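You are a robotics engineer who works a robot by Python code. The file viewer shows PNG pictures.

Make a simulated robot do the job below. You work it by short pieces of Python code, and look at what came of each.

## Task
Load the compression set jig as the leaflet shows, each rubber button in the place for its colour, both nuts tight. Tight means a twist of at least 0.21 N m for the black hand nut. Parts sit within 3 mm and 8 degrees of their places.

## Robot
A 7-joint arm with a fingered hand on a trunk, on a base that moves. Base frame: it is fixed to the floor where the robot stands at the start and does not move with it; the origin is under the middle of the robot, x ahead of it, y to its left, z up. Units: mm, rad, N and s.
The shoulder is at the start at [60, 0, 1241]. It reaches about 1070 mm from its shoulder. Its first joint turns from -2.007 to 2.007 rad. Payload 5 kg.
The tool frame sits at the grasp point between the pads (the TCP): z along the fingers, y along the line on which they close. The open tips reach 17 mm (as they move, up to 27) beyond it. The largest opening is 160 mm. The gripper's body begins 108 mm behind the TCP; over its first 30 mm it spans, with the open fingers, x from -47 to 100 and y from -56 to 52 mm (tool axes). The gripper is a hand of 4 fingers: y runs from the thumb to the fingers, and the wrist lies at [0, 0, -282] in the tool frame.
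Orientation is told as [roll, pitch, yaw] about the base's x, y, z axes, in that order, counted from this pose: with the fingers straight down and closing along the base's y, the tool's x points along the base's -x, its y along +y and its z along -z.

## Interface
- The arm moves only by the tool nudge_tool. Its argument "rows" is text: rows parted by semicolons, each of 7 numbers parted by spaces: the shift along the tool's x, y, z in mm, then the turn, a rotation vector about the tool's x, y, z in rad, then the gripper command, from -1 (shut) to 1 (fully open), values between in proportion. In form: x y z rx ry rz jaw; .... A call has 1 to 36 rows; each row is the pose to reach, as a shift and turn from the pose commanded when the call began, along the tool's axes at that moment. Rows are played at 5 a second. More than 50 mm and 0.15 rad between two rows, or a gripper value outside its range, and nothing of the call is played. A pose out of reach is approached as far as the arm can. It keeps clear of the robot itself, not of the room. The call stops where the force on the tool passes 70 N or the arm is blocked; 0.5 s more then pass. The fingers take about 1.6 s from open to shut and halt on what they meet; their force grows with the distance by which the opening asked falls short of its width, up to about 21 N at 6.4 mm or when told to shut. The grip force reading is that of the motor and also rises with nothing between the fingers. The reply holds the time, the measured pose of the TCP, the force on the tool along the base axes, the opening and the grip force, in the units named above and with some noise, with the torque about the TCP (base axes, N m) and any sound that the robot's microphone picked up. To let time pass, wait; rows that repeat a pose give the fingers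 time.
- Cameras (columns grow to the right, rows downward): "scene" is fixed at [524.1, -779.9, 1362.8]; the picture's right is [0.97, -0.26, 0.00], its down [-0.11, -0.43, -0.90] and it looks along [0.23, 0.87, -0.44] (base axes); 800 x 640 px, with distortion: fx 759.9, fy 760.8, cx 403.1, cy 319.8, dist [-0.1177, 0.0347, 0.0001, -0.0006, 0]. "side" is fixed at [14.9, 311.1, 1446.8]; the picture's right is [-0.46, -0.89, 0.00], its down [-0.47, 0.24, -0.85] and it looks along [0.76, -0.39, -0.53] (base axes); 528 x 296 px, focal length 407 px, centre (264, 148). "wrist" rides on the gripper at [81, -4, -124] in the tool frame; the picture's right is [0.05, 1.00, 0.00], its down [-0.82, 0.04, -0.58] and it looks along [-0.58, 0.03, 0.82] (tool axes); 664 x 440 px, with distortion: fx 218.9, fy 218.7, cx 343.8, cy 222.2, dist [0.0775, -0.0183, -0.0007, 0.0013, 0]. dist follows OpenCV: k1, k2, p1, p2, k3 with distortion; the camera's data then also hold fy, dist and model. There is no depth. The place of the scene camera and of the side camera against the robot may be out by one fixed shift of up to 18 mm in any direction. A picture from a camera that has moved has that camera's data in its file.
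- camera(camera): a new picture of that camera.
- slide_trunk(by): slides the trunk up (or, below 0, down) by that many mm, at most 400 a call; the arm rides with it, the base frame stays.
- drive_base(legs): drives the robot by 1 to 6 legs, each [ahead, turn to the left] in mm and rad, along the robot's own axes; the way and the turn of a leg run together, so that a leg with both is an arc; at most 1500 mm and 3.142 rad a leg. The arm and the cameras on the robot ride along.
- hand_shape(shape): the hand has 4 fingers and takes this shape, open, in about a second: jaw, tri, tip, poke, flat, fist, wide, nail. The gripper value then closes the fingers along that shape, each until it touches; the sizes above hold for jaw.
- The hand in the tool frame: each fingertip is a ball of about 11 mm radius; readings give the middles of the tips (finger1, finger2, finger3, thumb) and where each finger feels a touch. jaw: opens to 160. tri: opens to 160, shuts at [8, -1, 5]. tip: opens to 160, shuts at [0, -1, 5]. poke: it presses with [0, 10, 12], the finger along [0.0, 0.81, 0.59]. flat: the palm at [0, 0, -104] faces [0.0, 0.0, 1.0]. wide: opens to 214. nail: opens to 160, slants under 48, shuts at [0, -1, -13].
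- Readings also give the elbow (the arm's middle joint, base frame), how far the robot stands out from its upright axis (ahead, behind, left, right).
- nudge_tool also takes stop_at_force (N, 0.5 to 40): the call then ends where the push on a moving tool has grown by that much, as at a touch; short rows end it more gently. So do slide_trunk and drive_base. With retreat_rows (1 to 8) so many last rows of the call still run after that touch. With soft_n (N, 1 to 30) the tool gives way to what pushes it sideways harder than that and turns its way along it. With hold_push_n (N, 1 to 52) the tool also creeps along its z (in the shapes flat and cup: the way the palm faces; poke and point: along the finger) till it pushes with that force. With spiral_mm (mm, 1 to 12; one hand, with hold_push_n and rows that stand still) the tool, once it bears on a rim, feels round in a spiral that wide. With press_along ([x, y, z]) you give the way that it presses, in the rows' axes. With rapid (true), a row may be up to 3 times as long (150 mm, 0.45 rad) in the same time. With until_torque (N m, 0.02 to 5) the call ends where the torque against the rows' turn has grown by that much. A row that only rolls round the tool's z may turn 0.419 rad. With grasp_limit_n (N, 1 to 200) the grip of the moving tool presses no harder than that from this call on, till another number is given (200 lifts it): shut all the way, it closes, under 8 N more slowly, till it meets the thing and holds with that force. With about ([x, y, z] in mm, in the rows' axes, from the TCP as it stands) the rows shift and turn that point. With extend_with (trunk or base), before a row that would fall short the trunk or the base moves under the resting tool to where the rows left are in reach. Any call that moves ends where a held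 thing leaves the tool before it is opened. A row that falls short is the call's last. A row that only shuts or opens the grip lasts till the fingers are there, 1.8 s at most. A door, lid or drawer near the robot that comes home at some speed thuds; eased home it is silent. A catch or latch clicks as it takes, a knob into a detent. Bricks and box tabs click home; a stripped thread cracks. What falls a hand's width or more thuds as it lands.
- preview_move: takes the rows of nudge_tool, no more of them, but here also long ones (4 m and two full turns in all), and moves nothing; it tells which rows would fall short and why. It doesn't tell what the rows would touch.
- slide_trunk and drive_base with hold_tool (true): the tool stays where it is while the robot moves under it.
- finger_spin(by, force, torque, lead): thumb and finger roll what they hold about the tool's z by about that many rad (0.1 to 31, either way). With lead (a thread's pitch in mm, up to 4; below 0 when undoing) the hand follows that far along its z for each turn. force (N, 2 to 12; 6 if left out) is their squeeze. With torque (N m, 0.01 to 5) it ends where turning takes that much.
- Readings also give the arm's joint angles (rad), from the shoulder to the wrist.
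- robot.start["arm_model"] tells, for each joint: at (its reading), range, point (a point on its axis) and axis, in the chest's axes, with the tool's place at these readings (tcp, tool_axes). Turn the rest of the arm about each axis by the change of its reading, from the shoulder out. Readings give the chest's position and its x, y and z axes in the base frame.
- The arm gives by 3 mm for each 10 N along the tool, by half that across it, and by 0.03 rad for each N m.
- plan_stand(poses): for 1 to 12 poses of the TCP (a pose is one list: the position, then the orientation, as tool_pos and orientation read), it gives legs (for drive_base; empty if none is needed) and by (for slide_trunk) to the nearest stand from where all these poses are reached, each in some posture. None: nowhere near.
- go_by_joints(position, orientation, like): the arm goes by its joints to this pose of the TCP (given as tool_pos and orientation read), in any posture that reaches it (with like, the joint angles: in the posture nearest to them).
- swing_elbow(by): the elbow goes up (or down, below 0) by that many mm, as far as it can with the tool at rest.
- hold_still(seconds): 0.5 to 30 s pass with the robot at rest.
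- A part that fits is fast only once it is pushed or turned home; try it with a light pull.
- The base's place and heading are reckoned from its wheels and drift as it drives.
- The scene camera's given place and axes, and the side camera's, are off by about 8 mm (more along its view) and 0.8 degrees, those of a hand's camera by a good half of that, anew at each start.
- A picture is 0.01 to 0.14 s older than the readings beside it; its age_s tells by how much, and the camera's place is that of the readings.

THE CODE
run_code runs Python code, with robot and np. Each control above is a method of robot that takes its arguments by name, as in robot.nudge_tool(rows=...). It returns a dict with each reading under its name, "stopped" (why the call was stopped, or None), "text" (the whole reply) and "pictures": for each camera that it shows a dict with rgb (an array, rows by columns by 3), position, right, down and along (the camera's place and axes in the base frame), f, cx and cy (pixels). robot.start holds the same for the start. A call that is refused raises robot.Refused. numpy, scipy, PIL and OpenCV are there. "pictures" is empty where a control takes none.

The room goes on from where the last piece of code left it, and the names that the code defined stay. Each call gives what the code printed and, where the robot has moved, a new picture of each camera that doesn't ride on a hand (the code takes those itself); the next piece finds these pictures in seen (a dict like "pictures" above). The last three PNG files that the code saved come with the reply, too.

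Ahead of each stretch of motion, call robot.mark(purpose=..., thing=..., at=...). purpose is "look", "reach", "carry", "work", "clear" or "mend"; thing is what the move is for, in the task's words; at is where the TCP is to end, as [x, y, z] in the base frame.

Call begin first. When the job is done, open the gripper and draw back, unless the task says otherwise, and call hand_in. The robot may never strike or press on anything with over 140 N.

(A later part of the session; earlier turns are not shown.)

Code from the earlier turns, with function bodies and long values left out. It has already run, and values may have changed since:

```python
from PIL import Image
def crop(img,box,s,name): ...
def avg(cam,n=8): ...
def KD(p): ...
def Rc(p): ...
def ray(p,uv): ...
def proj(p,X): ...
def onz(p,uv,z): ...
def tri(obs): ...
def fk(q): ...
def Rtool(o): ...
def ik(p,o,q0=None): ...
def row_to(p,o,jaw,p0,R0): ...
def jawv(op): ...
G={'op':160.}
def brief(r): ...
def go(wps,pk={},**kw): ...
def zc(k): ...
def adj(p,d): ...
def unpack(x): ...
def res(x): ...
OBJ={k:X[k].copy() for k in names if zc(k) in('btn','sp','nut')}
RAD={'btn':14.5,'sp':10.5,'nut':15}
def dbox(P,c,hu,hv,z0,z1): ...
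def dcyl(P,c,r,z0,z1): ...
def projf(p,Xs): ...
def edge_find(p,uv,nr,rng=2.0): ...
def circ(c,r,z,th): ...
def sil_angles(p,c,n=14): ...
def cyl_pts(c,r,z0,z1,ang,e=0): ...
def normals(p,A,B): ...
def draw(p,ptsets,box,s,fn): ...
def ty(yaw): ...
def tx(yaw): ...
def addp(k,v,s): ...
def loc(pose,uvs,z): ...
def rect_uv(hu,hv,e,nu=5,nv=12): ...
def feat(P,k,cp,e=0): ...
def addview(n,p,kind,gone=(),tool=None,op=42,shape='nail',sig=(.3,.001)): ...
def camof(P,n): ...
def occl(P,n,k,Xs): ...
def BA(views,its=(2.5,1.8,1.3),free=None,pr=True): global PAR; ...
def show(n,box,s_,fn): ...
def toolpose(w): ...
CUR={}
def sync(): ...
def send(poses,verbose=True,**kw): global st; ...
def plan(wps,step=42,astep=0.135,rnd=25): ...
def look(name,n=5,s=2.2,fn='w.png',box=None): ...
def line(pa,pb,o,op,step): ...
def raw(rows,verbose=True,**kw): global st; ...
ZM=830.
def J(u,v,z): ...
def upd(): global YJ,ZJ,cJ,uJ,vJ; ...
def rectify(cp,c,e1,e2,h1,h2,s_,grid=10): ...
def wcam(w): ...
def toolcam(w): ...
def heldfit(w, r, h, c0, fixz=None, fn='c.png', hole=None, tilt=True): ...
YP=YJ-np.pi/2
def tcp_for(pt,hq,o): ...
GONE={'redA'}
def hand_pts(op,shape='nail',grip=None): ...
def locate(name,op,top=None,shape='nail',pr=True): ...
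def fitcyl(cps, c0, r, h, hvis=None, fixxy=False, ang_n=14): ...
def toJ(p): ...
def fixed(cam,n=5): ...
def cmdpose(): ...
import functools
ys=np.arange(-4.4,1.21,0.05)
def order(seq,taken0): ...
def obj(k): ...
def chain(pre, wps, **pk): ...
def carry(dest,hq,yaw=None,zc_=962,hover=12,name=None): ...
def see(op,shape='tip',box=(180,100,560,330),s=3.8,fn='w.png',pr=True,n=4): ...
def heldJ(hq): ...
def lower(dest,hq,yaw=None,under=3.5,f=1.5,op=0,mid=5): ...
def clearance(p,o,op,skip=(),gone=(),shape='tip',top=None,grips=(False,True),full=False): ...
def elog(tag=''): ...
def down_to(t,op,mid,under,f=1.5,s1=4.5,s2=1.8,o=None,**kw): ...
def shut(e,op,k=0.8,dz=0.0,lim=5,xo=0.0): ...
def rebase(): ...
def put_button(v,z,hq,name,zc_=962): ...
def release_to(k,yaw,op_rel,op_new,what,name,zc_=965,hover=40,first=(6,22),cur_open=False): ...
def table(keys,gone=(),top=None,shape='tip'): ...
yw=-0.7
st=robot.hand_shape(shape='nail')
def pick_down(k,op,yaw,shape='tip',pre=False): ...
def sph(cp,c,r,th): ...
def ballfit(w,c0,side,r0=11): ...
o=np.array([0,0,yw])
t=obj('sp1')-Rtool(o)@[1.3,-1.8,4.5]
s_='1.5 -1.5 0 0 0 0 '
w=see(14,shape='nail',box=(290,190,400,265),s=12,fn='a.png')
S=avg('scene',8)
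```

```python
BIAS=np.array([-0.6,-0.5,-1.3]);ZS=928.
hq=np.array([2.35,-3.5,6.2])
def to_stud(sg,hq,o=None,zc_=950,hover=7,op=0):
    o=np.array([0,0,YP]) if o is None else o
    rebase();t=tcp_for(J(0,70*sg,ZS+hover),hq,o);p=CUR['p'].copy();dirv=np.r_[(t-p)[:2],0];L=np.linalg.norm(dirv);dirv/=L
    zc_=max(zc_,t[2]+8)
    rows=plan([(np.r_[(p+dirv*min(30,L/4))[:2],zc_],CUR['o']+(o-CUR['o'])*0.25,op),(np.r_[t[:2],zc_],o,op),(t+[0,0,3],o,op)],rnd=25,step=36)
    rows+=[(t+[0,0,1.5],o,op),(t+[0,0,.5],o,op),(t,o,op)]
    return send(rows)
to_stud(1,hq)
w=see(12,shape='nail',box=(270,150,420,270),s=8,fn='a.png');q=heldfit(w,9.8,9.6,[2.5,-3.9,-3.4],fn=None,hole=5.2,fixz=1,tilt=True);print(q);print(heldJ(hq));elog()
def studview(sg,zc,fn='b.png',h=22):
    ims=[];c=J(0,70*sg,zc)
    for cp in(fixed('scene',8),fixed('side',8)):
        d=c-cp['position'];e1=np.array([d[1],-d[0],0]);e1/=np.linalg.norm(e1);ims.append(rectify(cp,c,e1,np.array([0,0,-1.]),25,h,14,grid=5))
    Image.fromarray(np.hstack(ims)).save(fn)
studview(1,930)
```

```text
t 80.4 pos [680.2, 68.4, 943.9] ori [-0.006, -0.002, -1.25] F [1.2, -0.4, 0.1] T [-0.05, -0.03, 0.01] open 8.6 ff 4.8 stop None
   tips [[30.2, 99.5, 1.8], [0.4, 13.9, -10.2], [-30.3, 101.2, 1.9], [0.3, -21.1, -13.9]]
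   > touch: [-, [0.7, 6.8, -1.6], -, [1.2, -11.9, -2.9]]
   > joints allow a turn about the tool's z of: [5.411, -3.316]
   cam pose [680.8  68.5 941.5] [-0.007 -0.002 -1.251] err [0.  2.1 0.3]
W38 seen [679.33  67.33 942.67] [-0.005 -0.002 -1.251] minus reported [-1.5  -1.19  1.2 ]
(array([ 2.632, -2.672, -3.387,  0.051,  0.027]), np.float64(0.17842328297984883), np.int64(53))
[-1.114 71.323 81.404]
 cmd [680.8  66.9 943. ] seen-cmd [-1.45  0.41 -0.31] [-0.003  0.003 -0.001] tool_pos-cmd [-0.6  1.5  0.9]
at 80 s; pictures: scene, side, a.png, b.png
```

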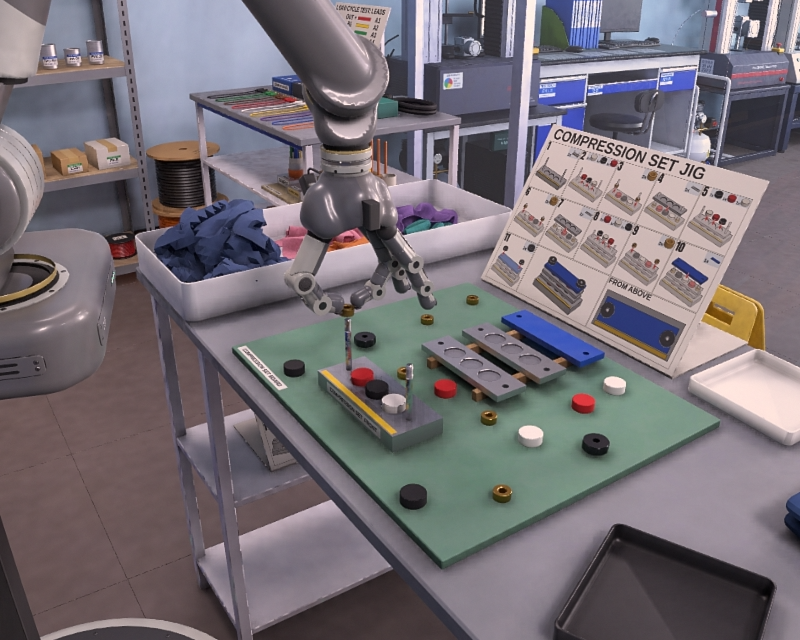

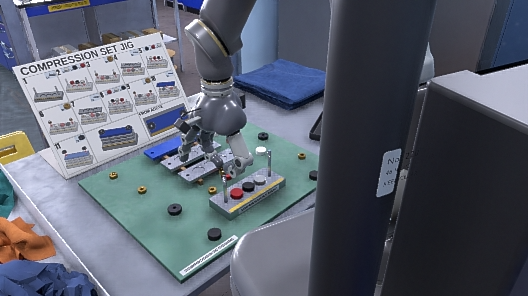

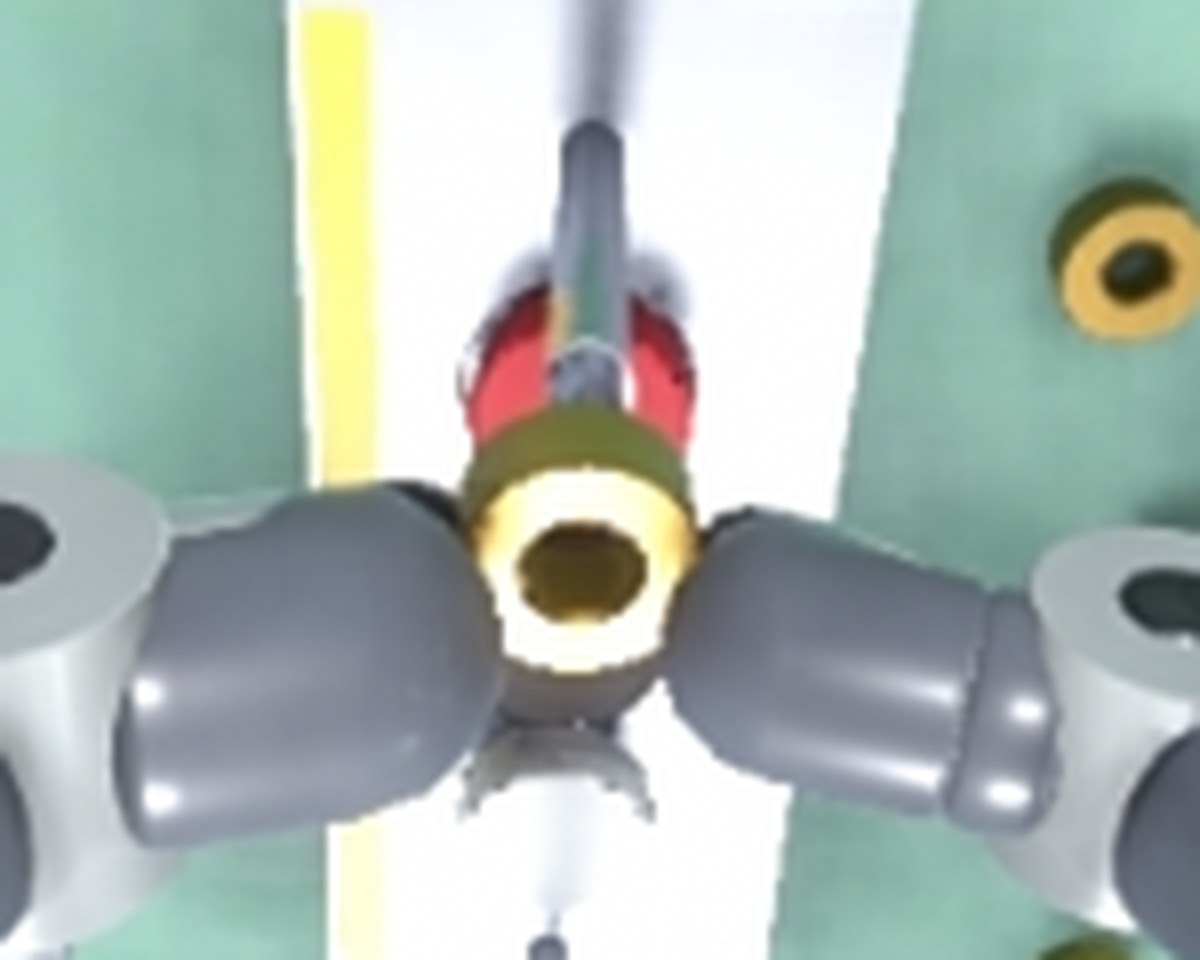

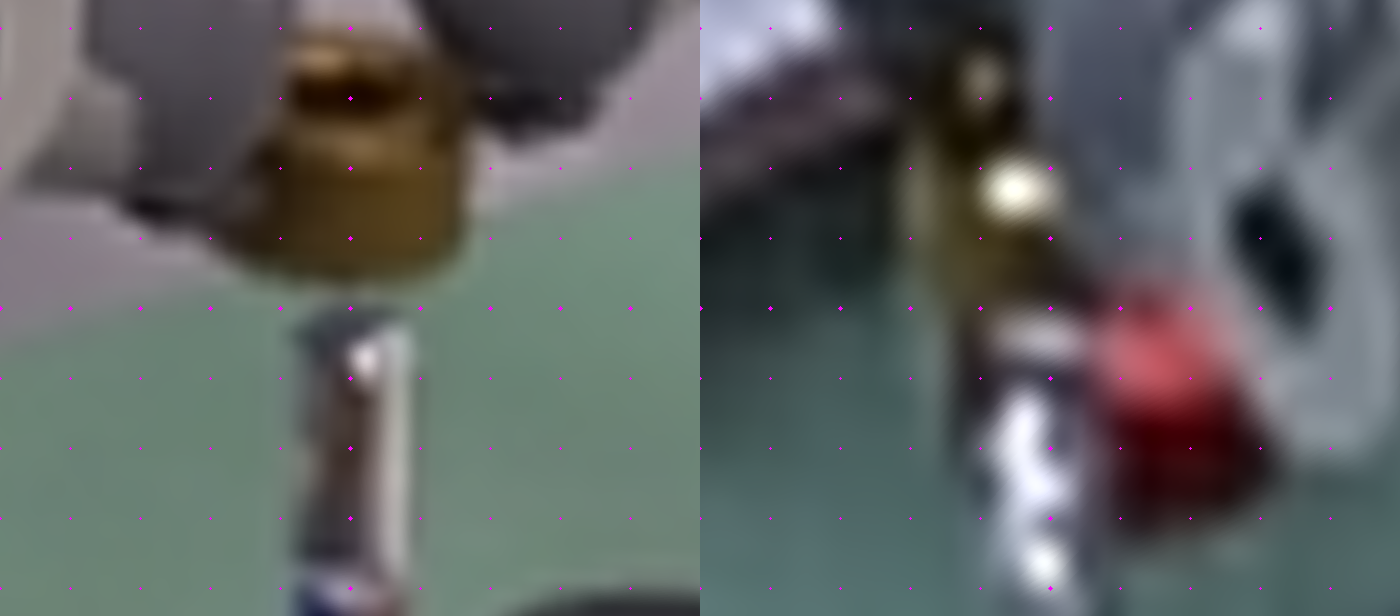

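```python
hq=np.array([2.75,-2.95,6.2]);oP=np.array([0,0,YP])
rebase();t=tcp_for(J(0,70,ZS+1.5),hq,oP)
send(line(CUR['p'],t,oP,0,1.5))
w=see(12,shape='nail',box=(270,150,420,270),s=8,fn='a.png');q=heldfit(w,9.8,9.6,[2.6,-2.7,-3.4],fn='c.png',hole=5.2,fixz=0.5,tilt=True);print(q);print(heldJ(hq));elog();studview(1,930)
```

```text
t 81.6 pos [681.4, 66.3, 938.4] ori [-0.006, -0.002, -1.25] F [0.6, -1.5, 0.6] T [0.0, 0.02, 0.03] open 8.6 ff 4.9 stop None
   tips [[30.2, 99.5, 1.8], [0.4, 13.9, -10.2], [-30.3, 101.2, 1.9], [0.3, -21.1, -13.9]]
   > touch: [-, [1.1, 7.0, -2.1], -, [0.5, -12.1, -1.8]]
   > joints allow a turn about the tool's z of: [5.236, -3.316]
   cam pose [682.1  66.1 935.2] [-0.008 -0.003 -1.253] err [ 1.7  0.2 -0.5]
W39 seen [680.05  66.29 936.12] [-0.005 -0.002 -1.251] minus reported [-2.02  0.17  0.88]
(array([ 2.576, -2.632, -3.299,  0.059,  0.027]), np.float64(0.1424413533849192), np.int64(54))
[-0.209 70.505 74.846]
 cmd [681.   66.3 936.9] seen-cmd [-0.93 -0.03 -0.8 ] [-0.002  0.004 -0.   ] tool_pos-cmd [ 0.4 -0.   1.5]
at 82 s; pictures: scene, side, a.png, c.png, b.png
```

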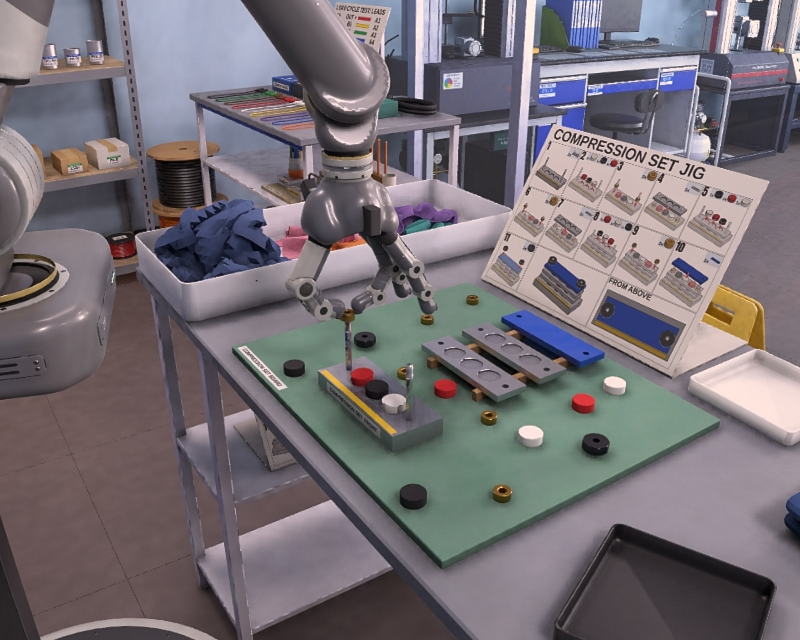

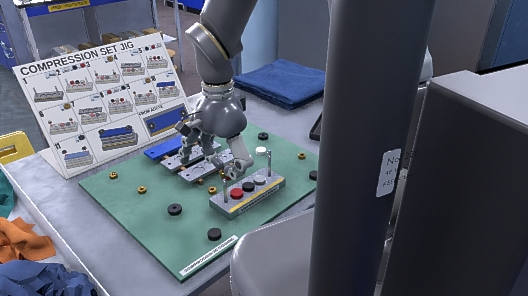

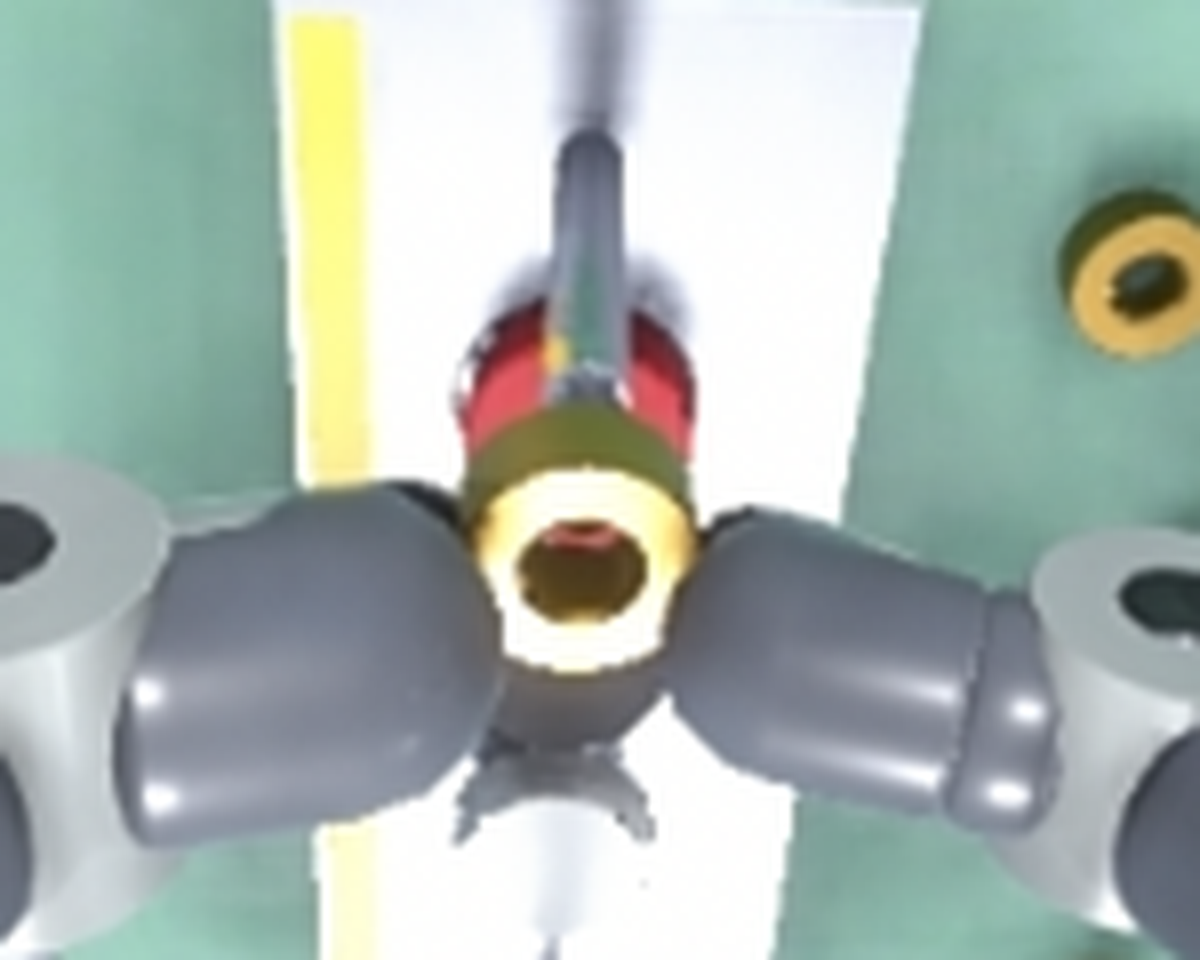

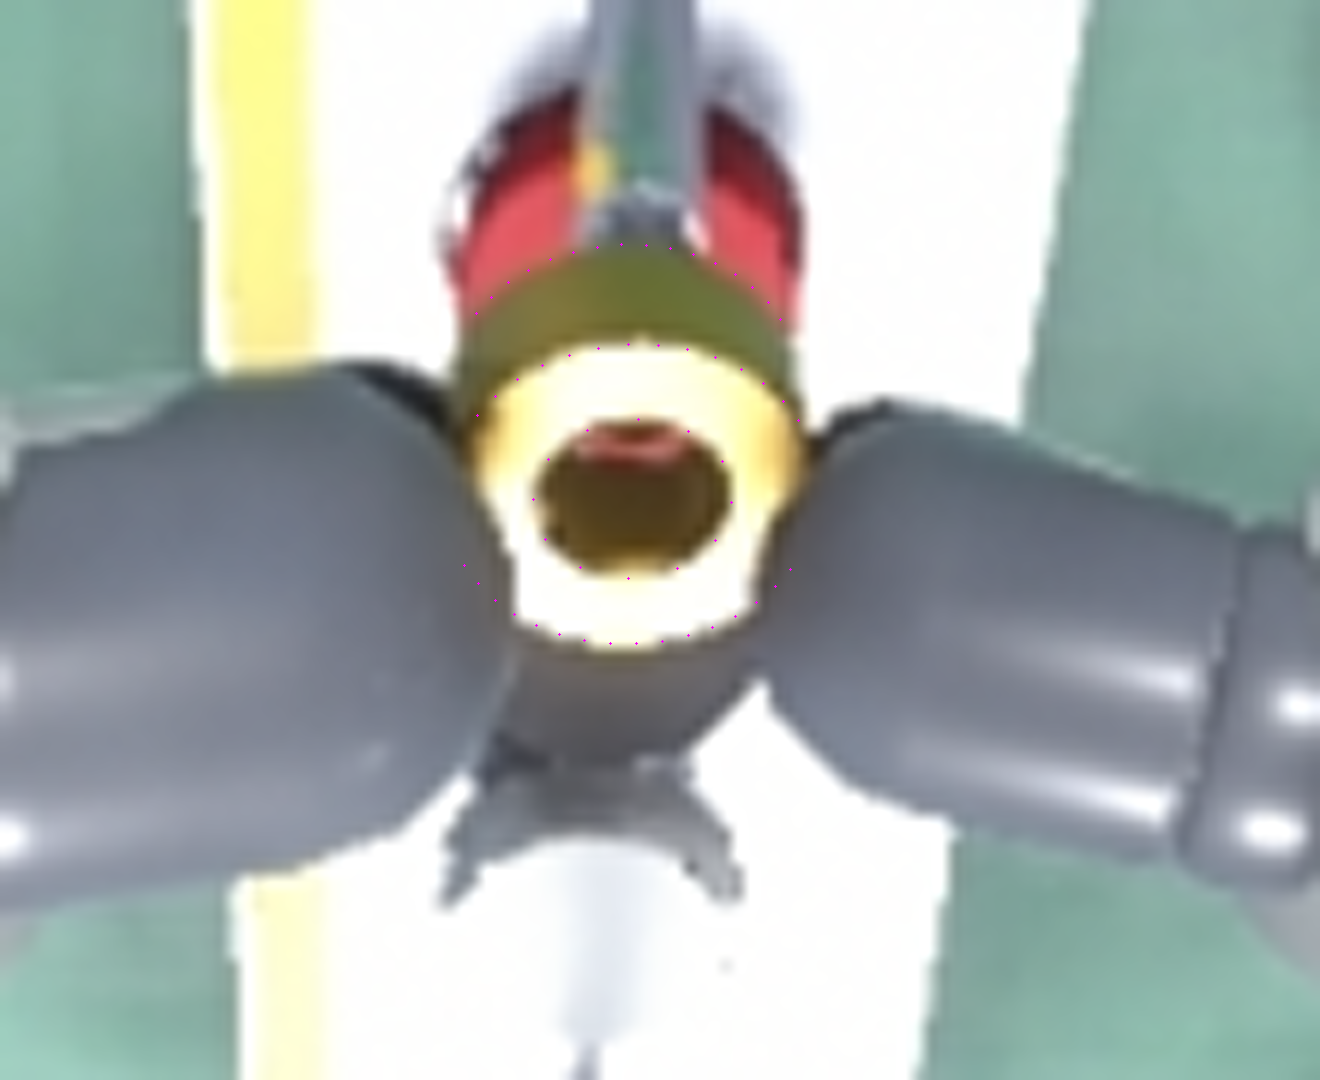

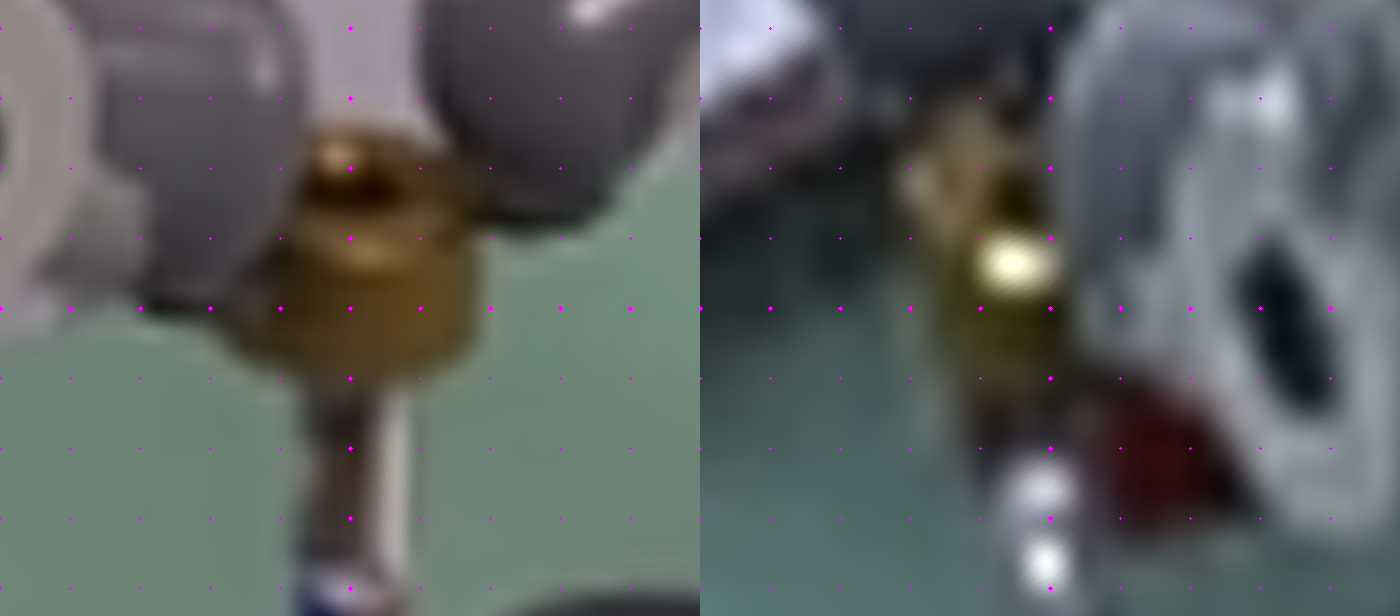

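```python
BIAS=np.array([-0.9,-0.1,-0.9])
def slide_down(sg,hq,zend,o=None,f=2.5):
    o=oP if o is None else o
    rebase();a=tcp_for(J(0,70*sg,ZS-9),hq,o);b=tcp_for(J(0,70*sg,zend+5),hq,o);c=tcp_for(J(0,70*sg,zend-2.5),hq,o)
    first=tcp_for(J(0,70*sg,min(ZS+0.5,(CUR['p']+CUR['R']@hq)[2]-0.5)),hq,o)
    send(line(CUR['p'],first,o,0,2)+line(first,a,o,0,2)+line(a,b,o,0,4.9)+line(b,c,o,0,1.9),stop_at_force=f)
slide_down(1,hq,ZJ)
w=see(12,shape='nail',box=(270,150,420,300),s=7,fn='a.png');print(heldJ(hq));elog()
```

```text
t 83.4 pos [681.5, 65.4, 928.4] ori [-0.004, 0.0, -1.25] F [1.6, -0.5, 0.0] T [0.02, 0.01, -0.01] open 8.8 ff 4.5 stop stopped in row 6: the force on the tool changed by as much as was asked; the commanded pose now lies on the row's line, as far along as the tool got
   tips [[30.2, 99.5, 1.8], [0.4, 13.9, -10.2], [-30.3, 101.2, 1.9], [0.3, -21.1, -13.9]]
   > touch: [-, [0.8, 7.9, -1.6], -, [1.1, -12.2, -1.9]]
   > joints allow a turn about the tool's z of: [5.236, -3.316]
   > stopped in row 6: the force on the tool changed by as much as was asked; the commanded pose now lies on the row's line, as far along as the tool got
   cam pose [680.6  66.9 926.4] [-0.002 -0.002 -1.253] err [ 0.2  1.  67.7]
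W40 seen [679.95  65.47 926.84] [-0.001 -0.002 -1.251] minus reported [-0.6  -1.41  0.41]
[-0.537 69.76  65.556]
 cmd [681.3  66.  928.6] seen-cmd [-1.31 -0.51 -1.79] [-0.002  0.001 -0.001] tool_pos-cmd [ 0.2 -0.6 -0.2]
at 83 s; pictures: scene, side, a.png
```

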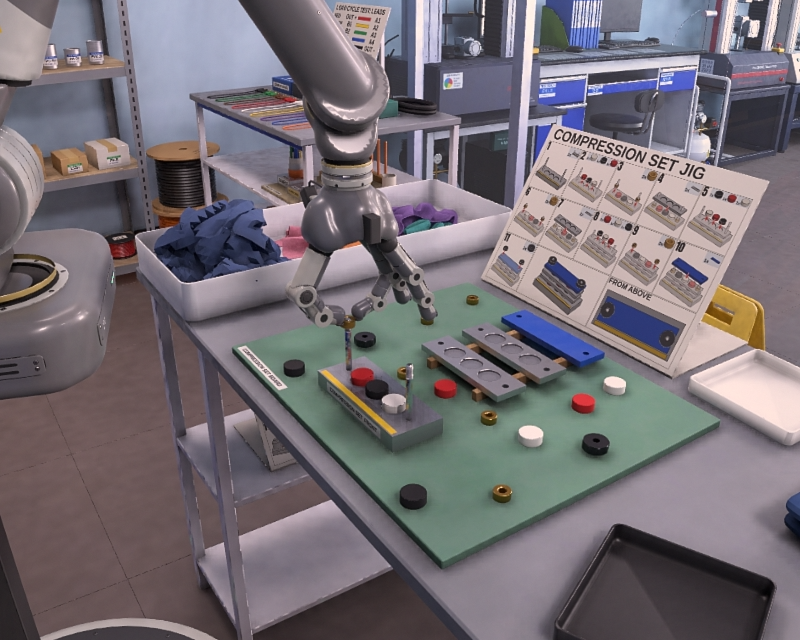

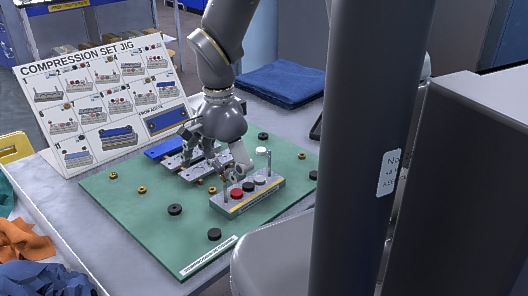

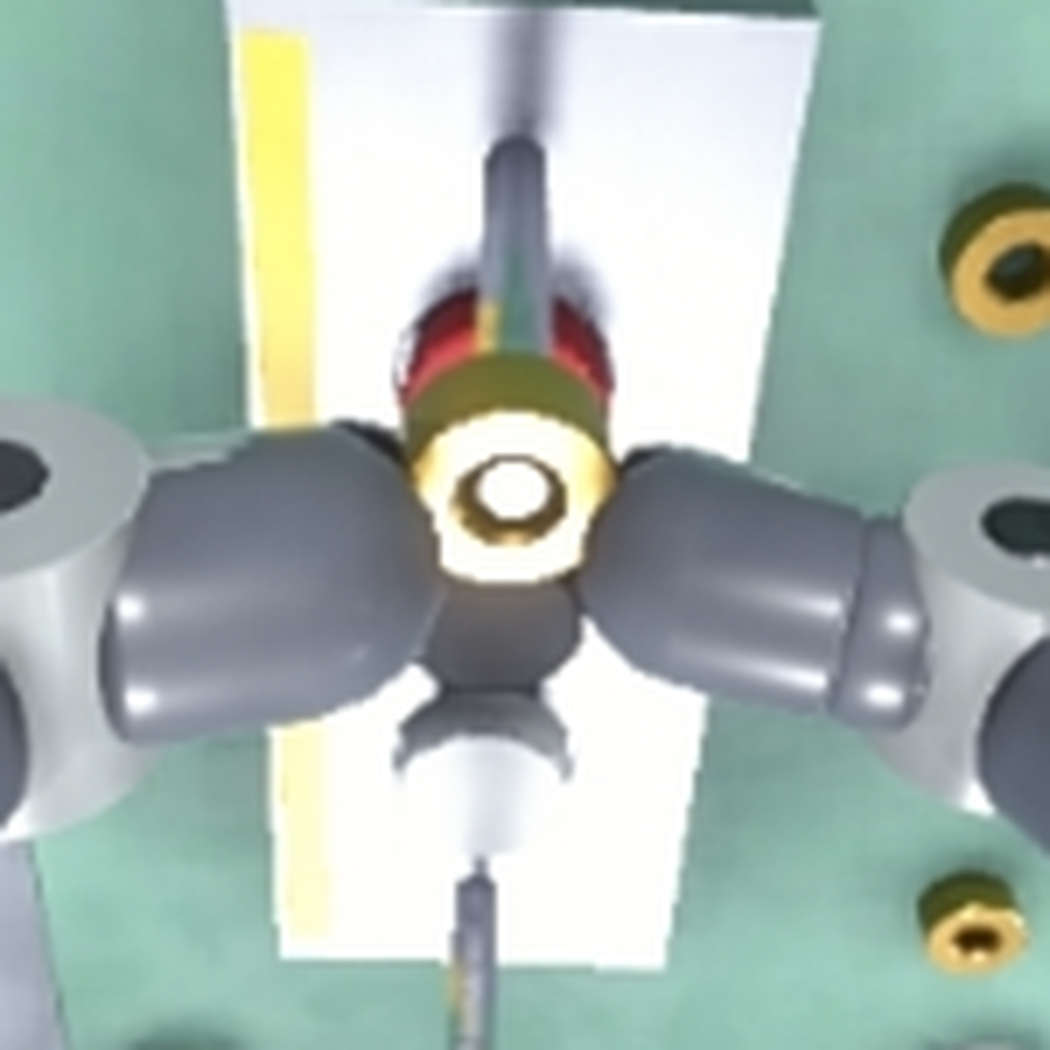

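```python
BIAS=np.array([-1.5,-0.4,-1.5])
rebase();b=tcp_for(J(0,70,ZJ+5),hq,oP);c=tcp_for(J(0,70,ZJ-2.5),hq,oP);a=tcp_for(J(0,70,ZJ+61),hq,oP)
send(line(CUR['p'],a,oP,0,2.3)+line(a,b,oP,0,4.9)+line(b,c,oP,0,1.9),stop_at_force=4)
w=see(12,shape='nail',box=(270,150,420,300),s=7,fn='a.png');print(heldJ(hq));elog()
```

```text
t 87.8 pos [683.3, 67.2, 862.5] ori [-0.004, 0.0, -1.25] F [0.3, 0.3, 0.1] T [-0.02, -0.04, -0.02] open 10.1 ff 4.7 stop stopped in row 19: the force on the tool changed by as much as was asked; the commanded pose now lies on the row's line, as far along as the tool got
   tips [[30.2, 99.5, 1.8], [0.0, 13.6, -11.4], [-30.3, 101.2, 1.9], [0.3, -21.1, -13.9]]
   > touch: [-, [2.2, 5.8, -3.2], -, [-0.2, -13.2, -2.1]]
   > joints allow a turn about the tool's z of: [5.061, -3.491]
   > stopped in row 19: the force on the tool changed by as much as was asked; the commanded pose now lies on the row's line, as far along as the tool got
   cam pose [682.5  66.6 862.3] [-0.002 -0.002 -1.252] err [2.1 0.8 3.5]
W41 seen [681.39  65.91 861.21] [-0.002 -0.002 -1.251] minus reported [-1.14 -0.74 -1.09]
[ 0.96  69.719 -0.068]
 cmd [681.7  66.3 863.7] seen-cmd [-0.33 -0.36 -2.51] [-0.     0.001 -0.001] tool_pos-cmd [ 1.6  0.9 -1.2]
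at 88 s; pictures: scene, side, a.png
```

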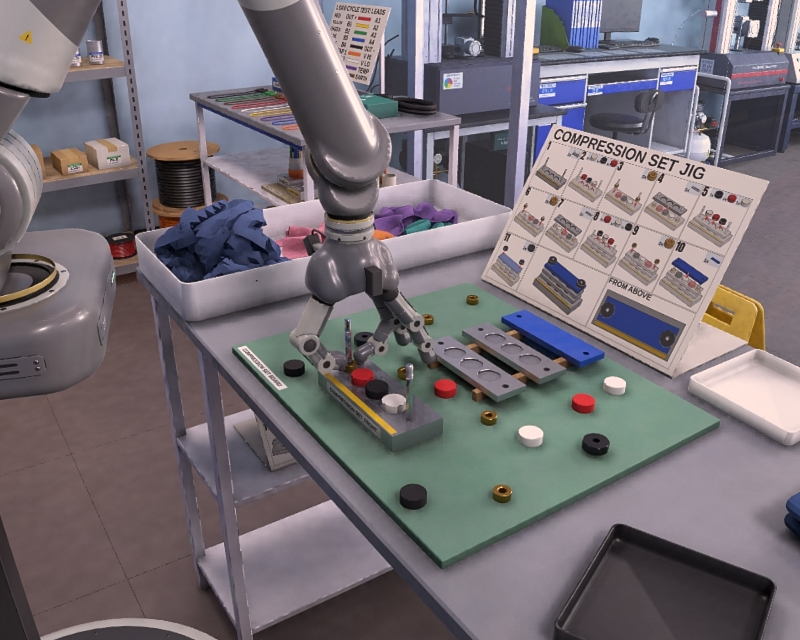

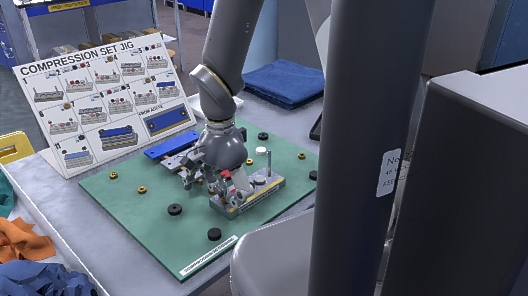

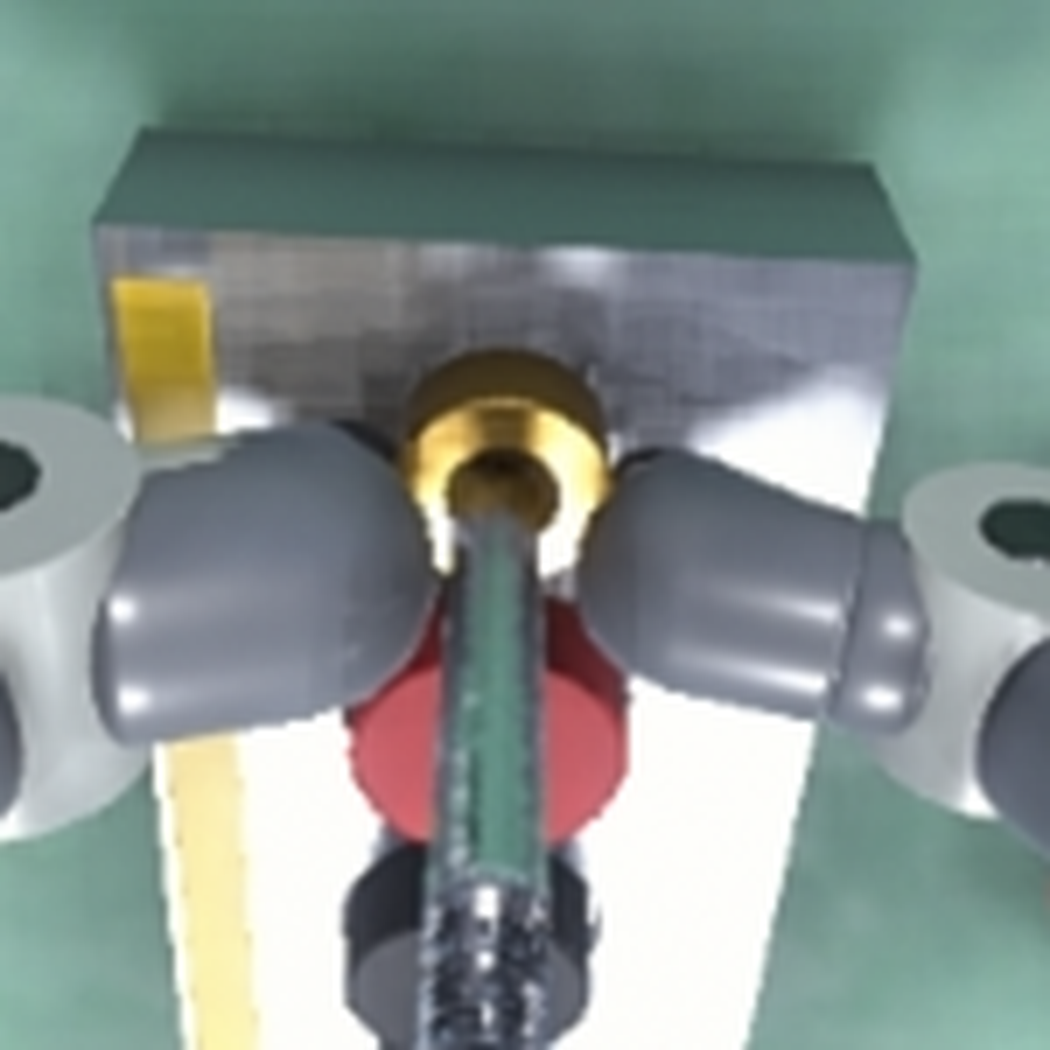

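```python
def order(seq,taken0):
    CL={}
    for k in OBJ:
        if k in taken0: continue
        sp=zc(k)=='sp'
        for lay in (0,1,2,3):
            CL[k,lay]=[clearance(np.r_[OBJ[k][:2],ZM+(5 if sp else 18.5)],y,2*RAD[zc(k)]+8,skip=(k,),top=ZJ+19.5*lay+10,full=True,shape='nail' if sp else 'tip') for y in ys]
    ARR={kk:{o:np.array([d[o] for d in v]) for o in v[0]} for kk,v in CL.items()}
    @functools.lru_cache(None)
    def best(i,taken):
        if i==len(seq): return 0,()
        c,lay=seq[i]
        if c in('p1','p2','p3'): return best(i+1,taken|{c})
        out=(1e9,())
        for k in OBJ:
            if k in taken or not k.startswith(c): continue
            ks=[o for o in ARR[k,lay] if o not in taken];A=np.array([ARR[k,lay][o] for o in ks]);cl=A.min(0)
            cost=np.abs(ys-YP)+0.5*np.clip(7-cl,0,None)+2*np.clip(4-cl,0,None);j=np.argmin(cost)
            b=best(i+1,taken|{k})
            if cost[j]+b[0]<out[0]: out=(cost[j]+b[0],((k,float(round(ys[j],2)),float(round(cl[j],1)),ks[A[:,j].argmin()]),)+b[1])
        return out
    return best(0,frozenset(taken0))
seq=[('sp',0),('p1',0),('white',1),('red',1),('black',1),('sp',1),('sp',1),('p2',1),('black',2),('white',2),('red',2),('sp',2),('sp',2),('p3',2),('nut',3),('nut',3)]
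b=order(seq,GONE);print(b[0]);[print(x) for x in b[1]]
seq2=[('sp',0),('p1',0),('black',1),('white',1),('red',1),('sp',1),('sp',1),('p2',1),('red',2),('black',2),('white',2),('sp',2),('sp',2),('p3',2),('nut',3),('nut',3)]
b=order(seq2,GONE);print(b[0]);[print(x) for x in b[1]]
```

```text
11.189894900868223
('sp3', -0.1, 10.2, 'leaf')
('whiteB', -3.35, 7.5, 'p3')
('redC', -1.25, 16.5, 'wtray')
('blackA', -1.15, 9.1, 'nutA')
('sp2', -1.25, 37.9, 'nutA')
('sp4', 0.3, 3.6, 'nutA')
('blackC', -1.2, 9.4, 'sp6')
('whiteA', -1.25, 31.5, 'nutB')
('redB', -0.0, 8.4, 'rail1')
('sp5', -2.3, 4.1, 'nutB')
('sp6', -1.25, 8.8, 'nutB')
('nutA', -1.25, 52.0, 'stack')
('nutB', -1.25, 66.9, 'wtray')
11.189894900868223
('sp3', -0.1, 10.2, 'leaf')
('blackA', -1.15, 9.1, 'nutA')
('whiteB', -3.35, 7.5, 'p3')
('redB', -0.0, 8.4, 'rail1')
('sp2', -1.25, 37.9, 'nutA')
('sp4', 0.3, 3.6, 'nutA')
('redC', -1.25, 16.5, 'wtray')
('blackC', -1.2, 9.4, 'sp6')
('whiteA', -1.25, 31.5, 'nutB')
('sp5', -2.3, 4.1, 'nutB')
('sp6', -1.25, 8.8, 'nutB')
('nutA', -1.25, 52.0, 'stack')
('nutB', -1.25, 66.9, 'wtray')
at 88 s; pictures: none, as the robot has not moved
```

```python
BIAS=np.array([-0.7,-0.3,-1.4])
def goto_part(k,yaw,op_rel,op_new,what,name,grip,zc_=955,cur_open=False,first=(6,22),op_low=None):
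    # let go, rise, travel and come down to the grip pose; grip = the part's foot in the tool frame
    o2=np.array([0,0,yaw]);t=obj(k)-Rtool(o2)@np.array(grip)
    if not cur_open:
        robot.mark(purpose='clear',thing=what,at=np.r_[CUR['p'][:2],zc_].round(1).tolist())
        raw('0 0 0 0 0 0 %.4f'%jawv(op_rel),verbose=False)
    robot.mark(purpose='reach',thing=name,at=t.round(1).tolist())
    rebase();p=CUR['p'].copy();o=CUR['o'].copy()
    dirv=np.r_[(t-p)[:2],0];L=np.linalg.norm(dirv);dirv/=L
    pre=[(p+[0,0,z],o,op_rel) for z in first]
    a=np.r_[p[:2],zc_];b=np.r_[(t-dirv*min(40,L/4))[:2],zc_-5]
    rows=chain(pre,[(a,o,op_new),(b,yaw,op_new),(t+[0,0,48],yaw,op_new),(t+[0,0,24],yaw,op_new)],rnd=26)
    rows=rows[:len(pre)]+[(p_,o_,op_rel if p_[2]<zc_-20 and i<3 else op_new) for i,(p_,o_,_) in enumerate(rows[len(pre):])]
    rows+=[(t+[0,0,z],o2,op_new) for z in(17,11,6,3,1,0)]
    return send(rows,stop_at_force=None) if False else send(rows)
def spacer_check(k):
    w=see(30,shape='nail',box=(270,180,420,280),s=8,fn='a.png');e=CUR['R'].T@(obj(k)-CUR['p']);print('part',e.round(2))
    q=heldfit(w,9.8,9.6,[e[0],e[1],e[2]-9.6],fn=None,hole=5.2,fixz=0.1,tilt=False);print(q);elog();return np.r_[q[0][:2],e[2]]
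yw=0.0
goto_part('sp3',yw,30,30,'brass spacer','brass spacer',[1.8,-2.3,5.2])
e=spacer_check('sp3')
```

```text
t 94.0 pos [928.3, 276.4, 836.1] ori [-0.001, -0.001, -0.004] F [-0.5, 1.1, 0.4] T [0.01, -0.01, -0.01] open 29.9 ff 0.0 stop None
   tips [[30.1, 123.3, -13.4], [-0.1, 24.5, -11.6], [-29.4, 124.7, -15.0], [0.7, -28.3, -13.9]]
   > joints allow a turn about the tool's z of: [5.236, -1.92]
   cam pose [928.3 276.6 835.2] [-0.    -0.003 -0.003] err [2.2 0.3 0. ]
W42 seen [927.02 276.67 835.35] [ 0.003 -0.002 -0.003] minus reported [-1.31  0.03  0.15]
part [ 2.73 -2.65  5.34]
(array([ 2.926, -2.639, -4.262,  0.   , -0.   ]), np.float64(0.12665849635894216), np.int64(57))
 cmd [927.5 276.2 836.5] seen-cmd [-0.49  0.51 -1.17] [ 0.004 -0.003  0.001] tool_pos-cmd [ 0.8  0.2 -0.4]
at 94 s; pictures: scene, side, a.png
```

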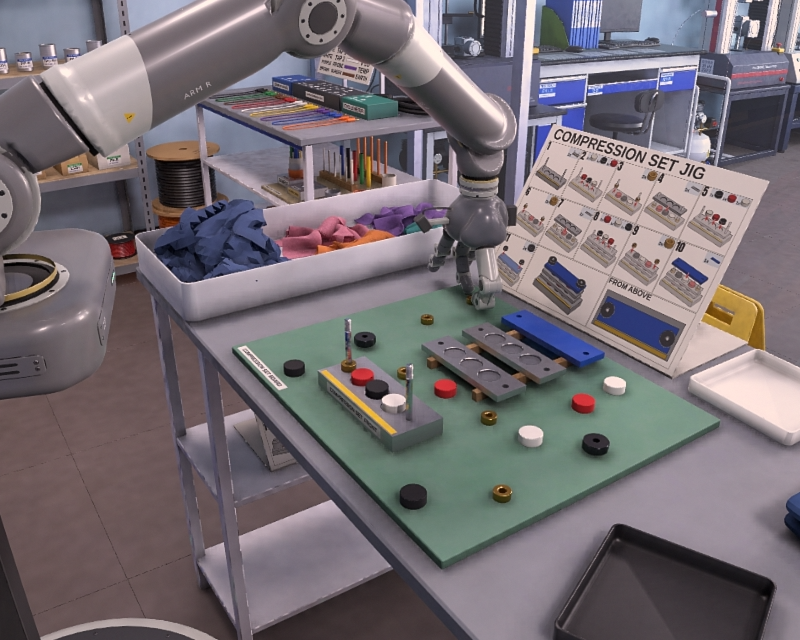

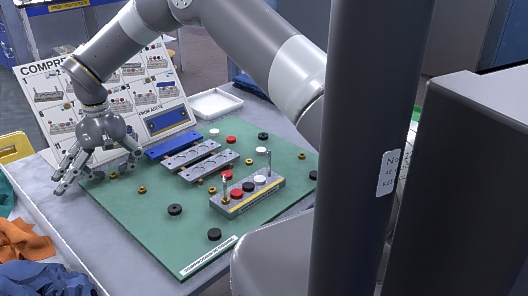

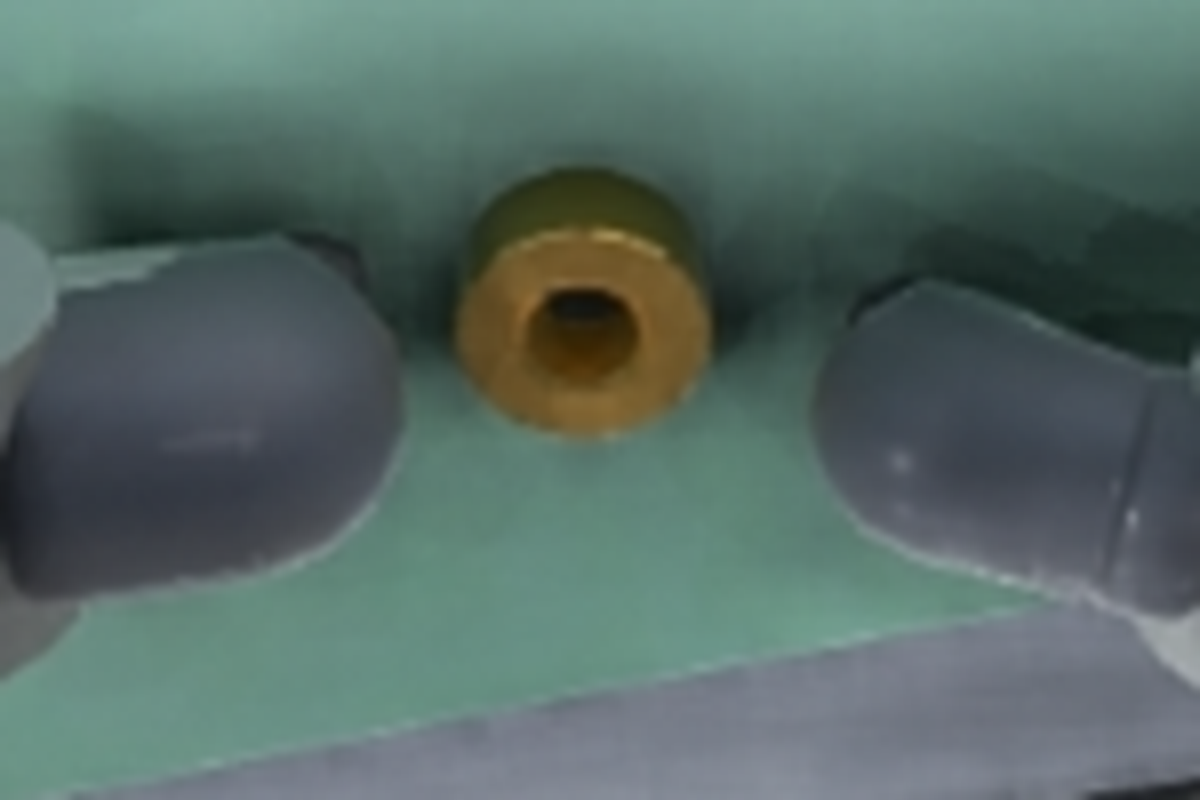

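```python
def grip_spacer(k,e,kx=0.8):
    dx,dy=kx*(e[0]-2.0),0.6*(e[1]+2.3)
    if np.hypot(dx,dy)>1.0:
        s_='%.2f %.2f 0 0 0 0 '%(dx,dy);raw(s_+'%.4f;'%jawv(G['op'])+s_+'-1',grasp_limit_n=5)
    else: raw('%.2f %.2f 0 0 0 0 -1'%(dx,dy),grasp_limit_n=5)
    GONE.add(k)
    w=see(12,shape='nail',box=(290,190,400,265),s=10,fn='a.png');q=heldfit(w,9.8,9.6,[2.2,-3,CUR['p'][2]-ZM-9.6],fn=None,hole=5.2,fixz=0.2);print(q);return q[0]
def to_stud(sg,hq,o=None,zc_=950,hover=6,op=0,lift=(0.8,1.8,3.2,5.5,10,18),zend=None,name='brass spacer'):
    o=np.array([0,0,YP]) if o is None else o
    robot.mark(purpose='carry',thing=name,at=tcp_for(J(0,70*sg,zend or ZJ),hq,o).round(1).tolist())
    rebase();t=tcp_for(J(0,70*sg,ZS+hover),hq,o);p=CUR['p'].copy();o0=CUR['o'].copy();dirv=np.r_[(t-p)[:2],0];L=np.linalg.norm(dirv);dirv/=L
    zc_=max(zc_,t[2]+10)
    rows=chain([(p+[0,0,z],o0,op) for z in lift],[(np.r_[(p+dirv*min(25,L/4))[:2],zc_],o0+(o-o0)*0.12,op),(np.r_[t[:2],zc_],o,op),(t+[0,0,4],o,op)],rnd=25,step=38)
    rows+=[(t+[0,0,2.2],o,op),(t+[0,0,.9],o,op),(t,o,op)]
    return send(rows)
def spacer_hq(q,fn='c.png'):
    w=see(12,shape='nail',box=(270,150,420,270),s=8,fn='a.png');q2=heldfit(w,9.8,9.6,q[:3],fn=fn,hole=5.2,fixz=0.7,tilt=True);print(q2);q=q2[0]
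    h=q[:3]+np.array([0.5*q[4],-0.5*q[3],1])*9.6;print('hq',h.round(2),'at',heldJ(h).round(2));elog();return q,h
q=grip_spacer('sp3',e)
if 7<st['opening']<12.5:
    to_stud(-1,q[:3]+[0,0,10.2]);q,hq=spacer_hq(q+[0,0,0.6,0,0]);studview(-1,930)
```

```text
t 95.3 pos [927.0, 275.6, 836.5] ori [-0.001, -0.001, -0.004] F [0.1, 0.2, 2.1] T [-0.02, -0.03, -0.02] open 11.5 ff 5.3 stop None
   tips [[30.4, 116.6, -7.4], [0.4, 15.0, -12.8], [-29.0, 119.1, -11.5], [0.2, -21.0, -14.3]]
   > touch: [-, [-1.3, 7.3, -4.6], -, [1.8, -12.4, -4.2]]
   > joints allow a turn about the tool's z of: [5.411, -1.92]
   cam pose [926.4 276.4 835. ] [ 0.001 -0.001 -0.004]
W43 seen [925.75 276.3  835.04] [ 0.001 -0.001 -0.001] minus reported [-0.67 -0.06  0.07]
(array([ 2.095, -2.496, -4.4  , -0.002, -0.031]), np.float64(0.1317593693150588), np.int64(47))
t 100.3 pos [723.6, -65.9, 941.3] ori [-0.001, -0.007, -1.25] F [-0.3, -0.6, -0.2] T [0.02, -0.02, 0.01] open 10.4 ff 5.0 stop None
   tips [[29.8, 100.3, 2.0], [0.5, 14.6, -11.8], [-29.7, 100.4, 2.2], [-0.3, -19.5, -13.5]]
   > touch: [-, [-0.9, 7.1, -2.1], -, [2.0, -11.6, -1.8]]
   > joints allow a turn about the tool's z of: [5.76, -2.967]
   cam pose [723.2 -65.9 939.8] [-0.002 -0.007 -1.249] err [-1.1  0.5  0. ]
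W44 seen [721.92 -66.15 940.19] [-0.001 -0.006 -1.251] minus reported [-1.25 -0.21  0.38]
(array([ 1.754, -2.227, -3.326,  0.009, -0.008]), np.float64(0.08445763526187673), np.int64(52))
hq [ 1.72 -2.27  6.27] at [ -1.9  -69.44  78.82]
 cmd [723.1 -65.5 942.2] seen-cmd [-1.13 -0.64 -2.  ] [-0.005 -0.001 -0.   ] tool_pos-cmd [ 0.5 -0.4 -0.9]
at 100 s; pictures: scene, side, a.png, c.png, b.png
```

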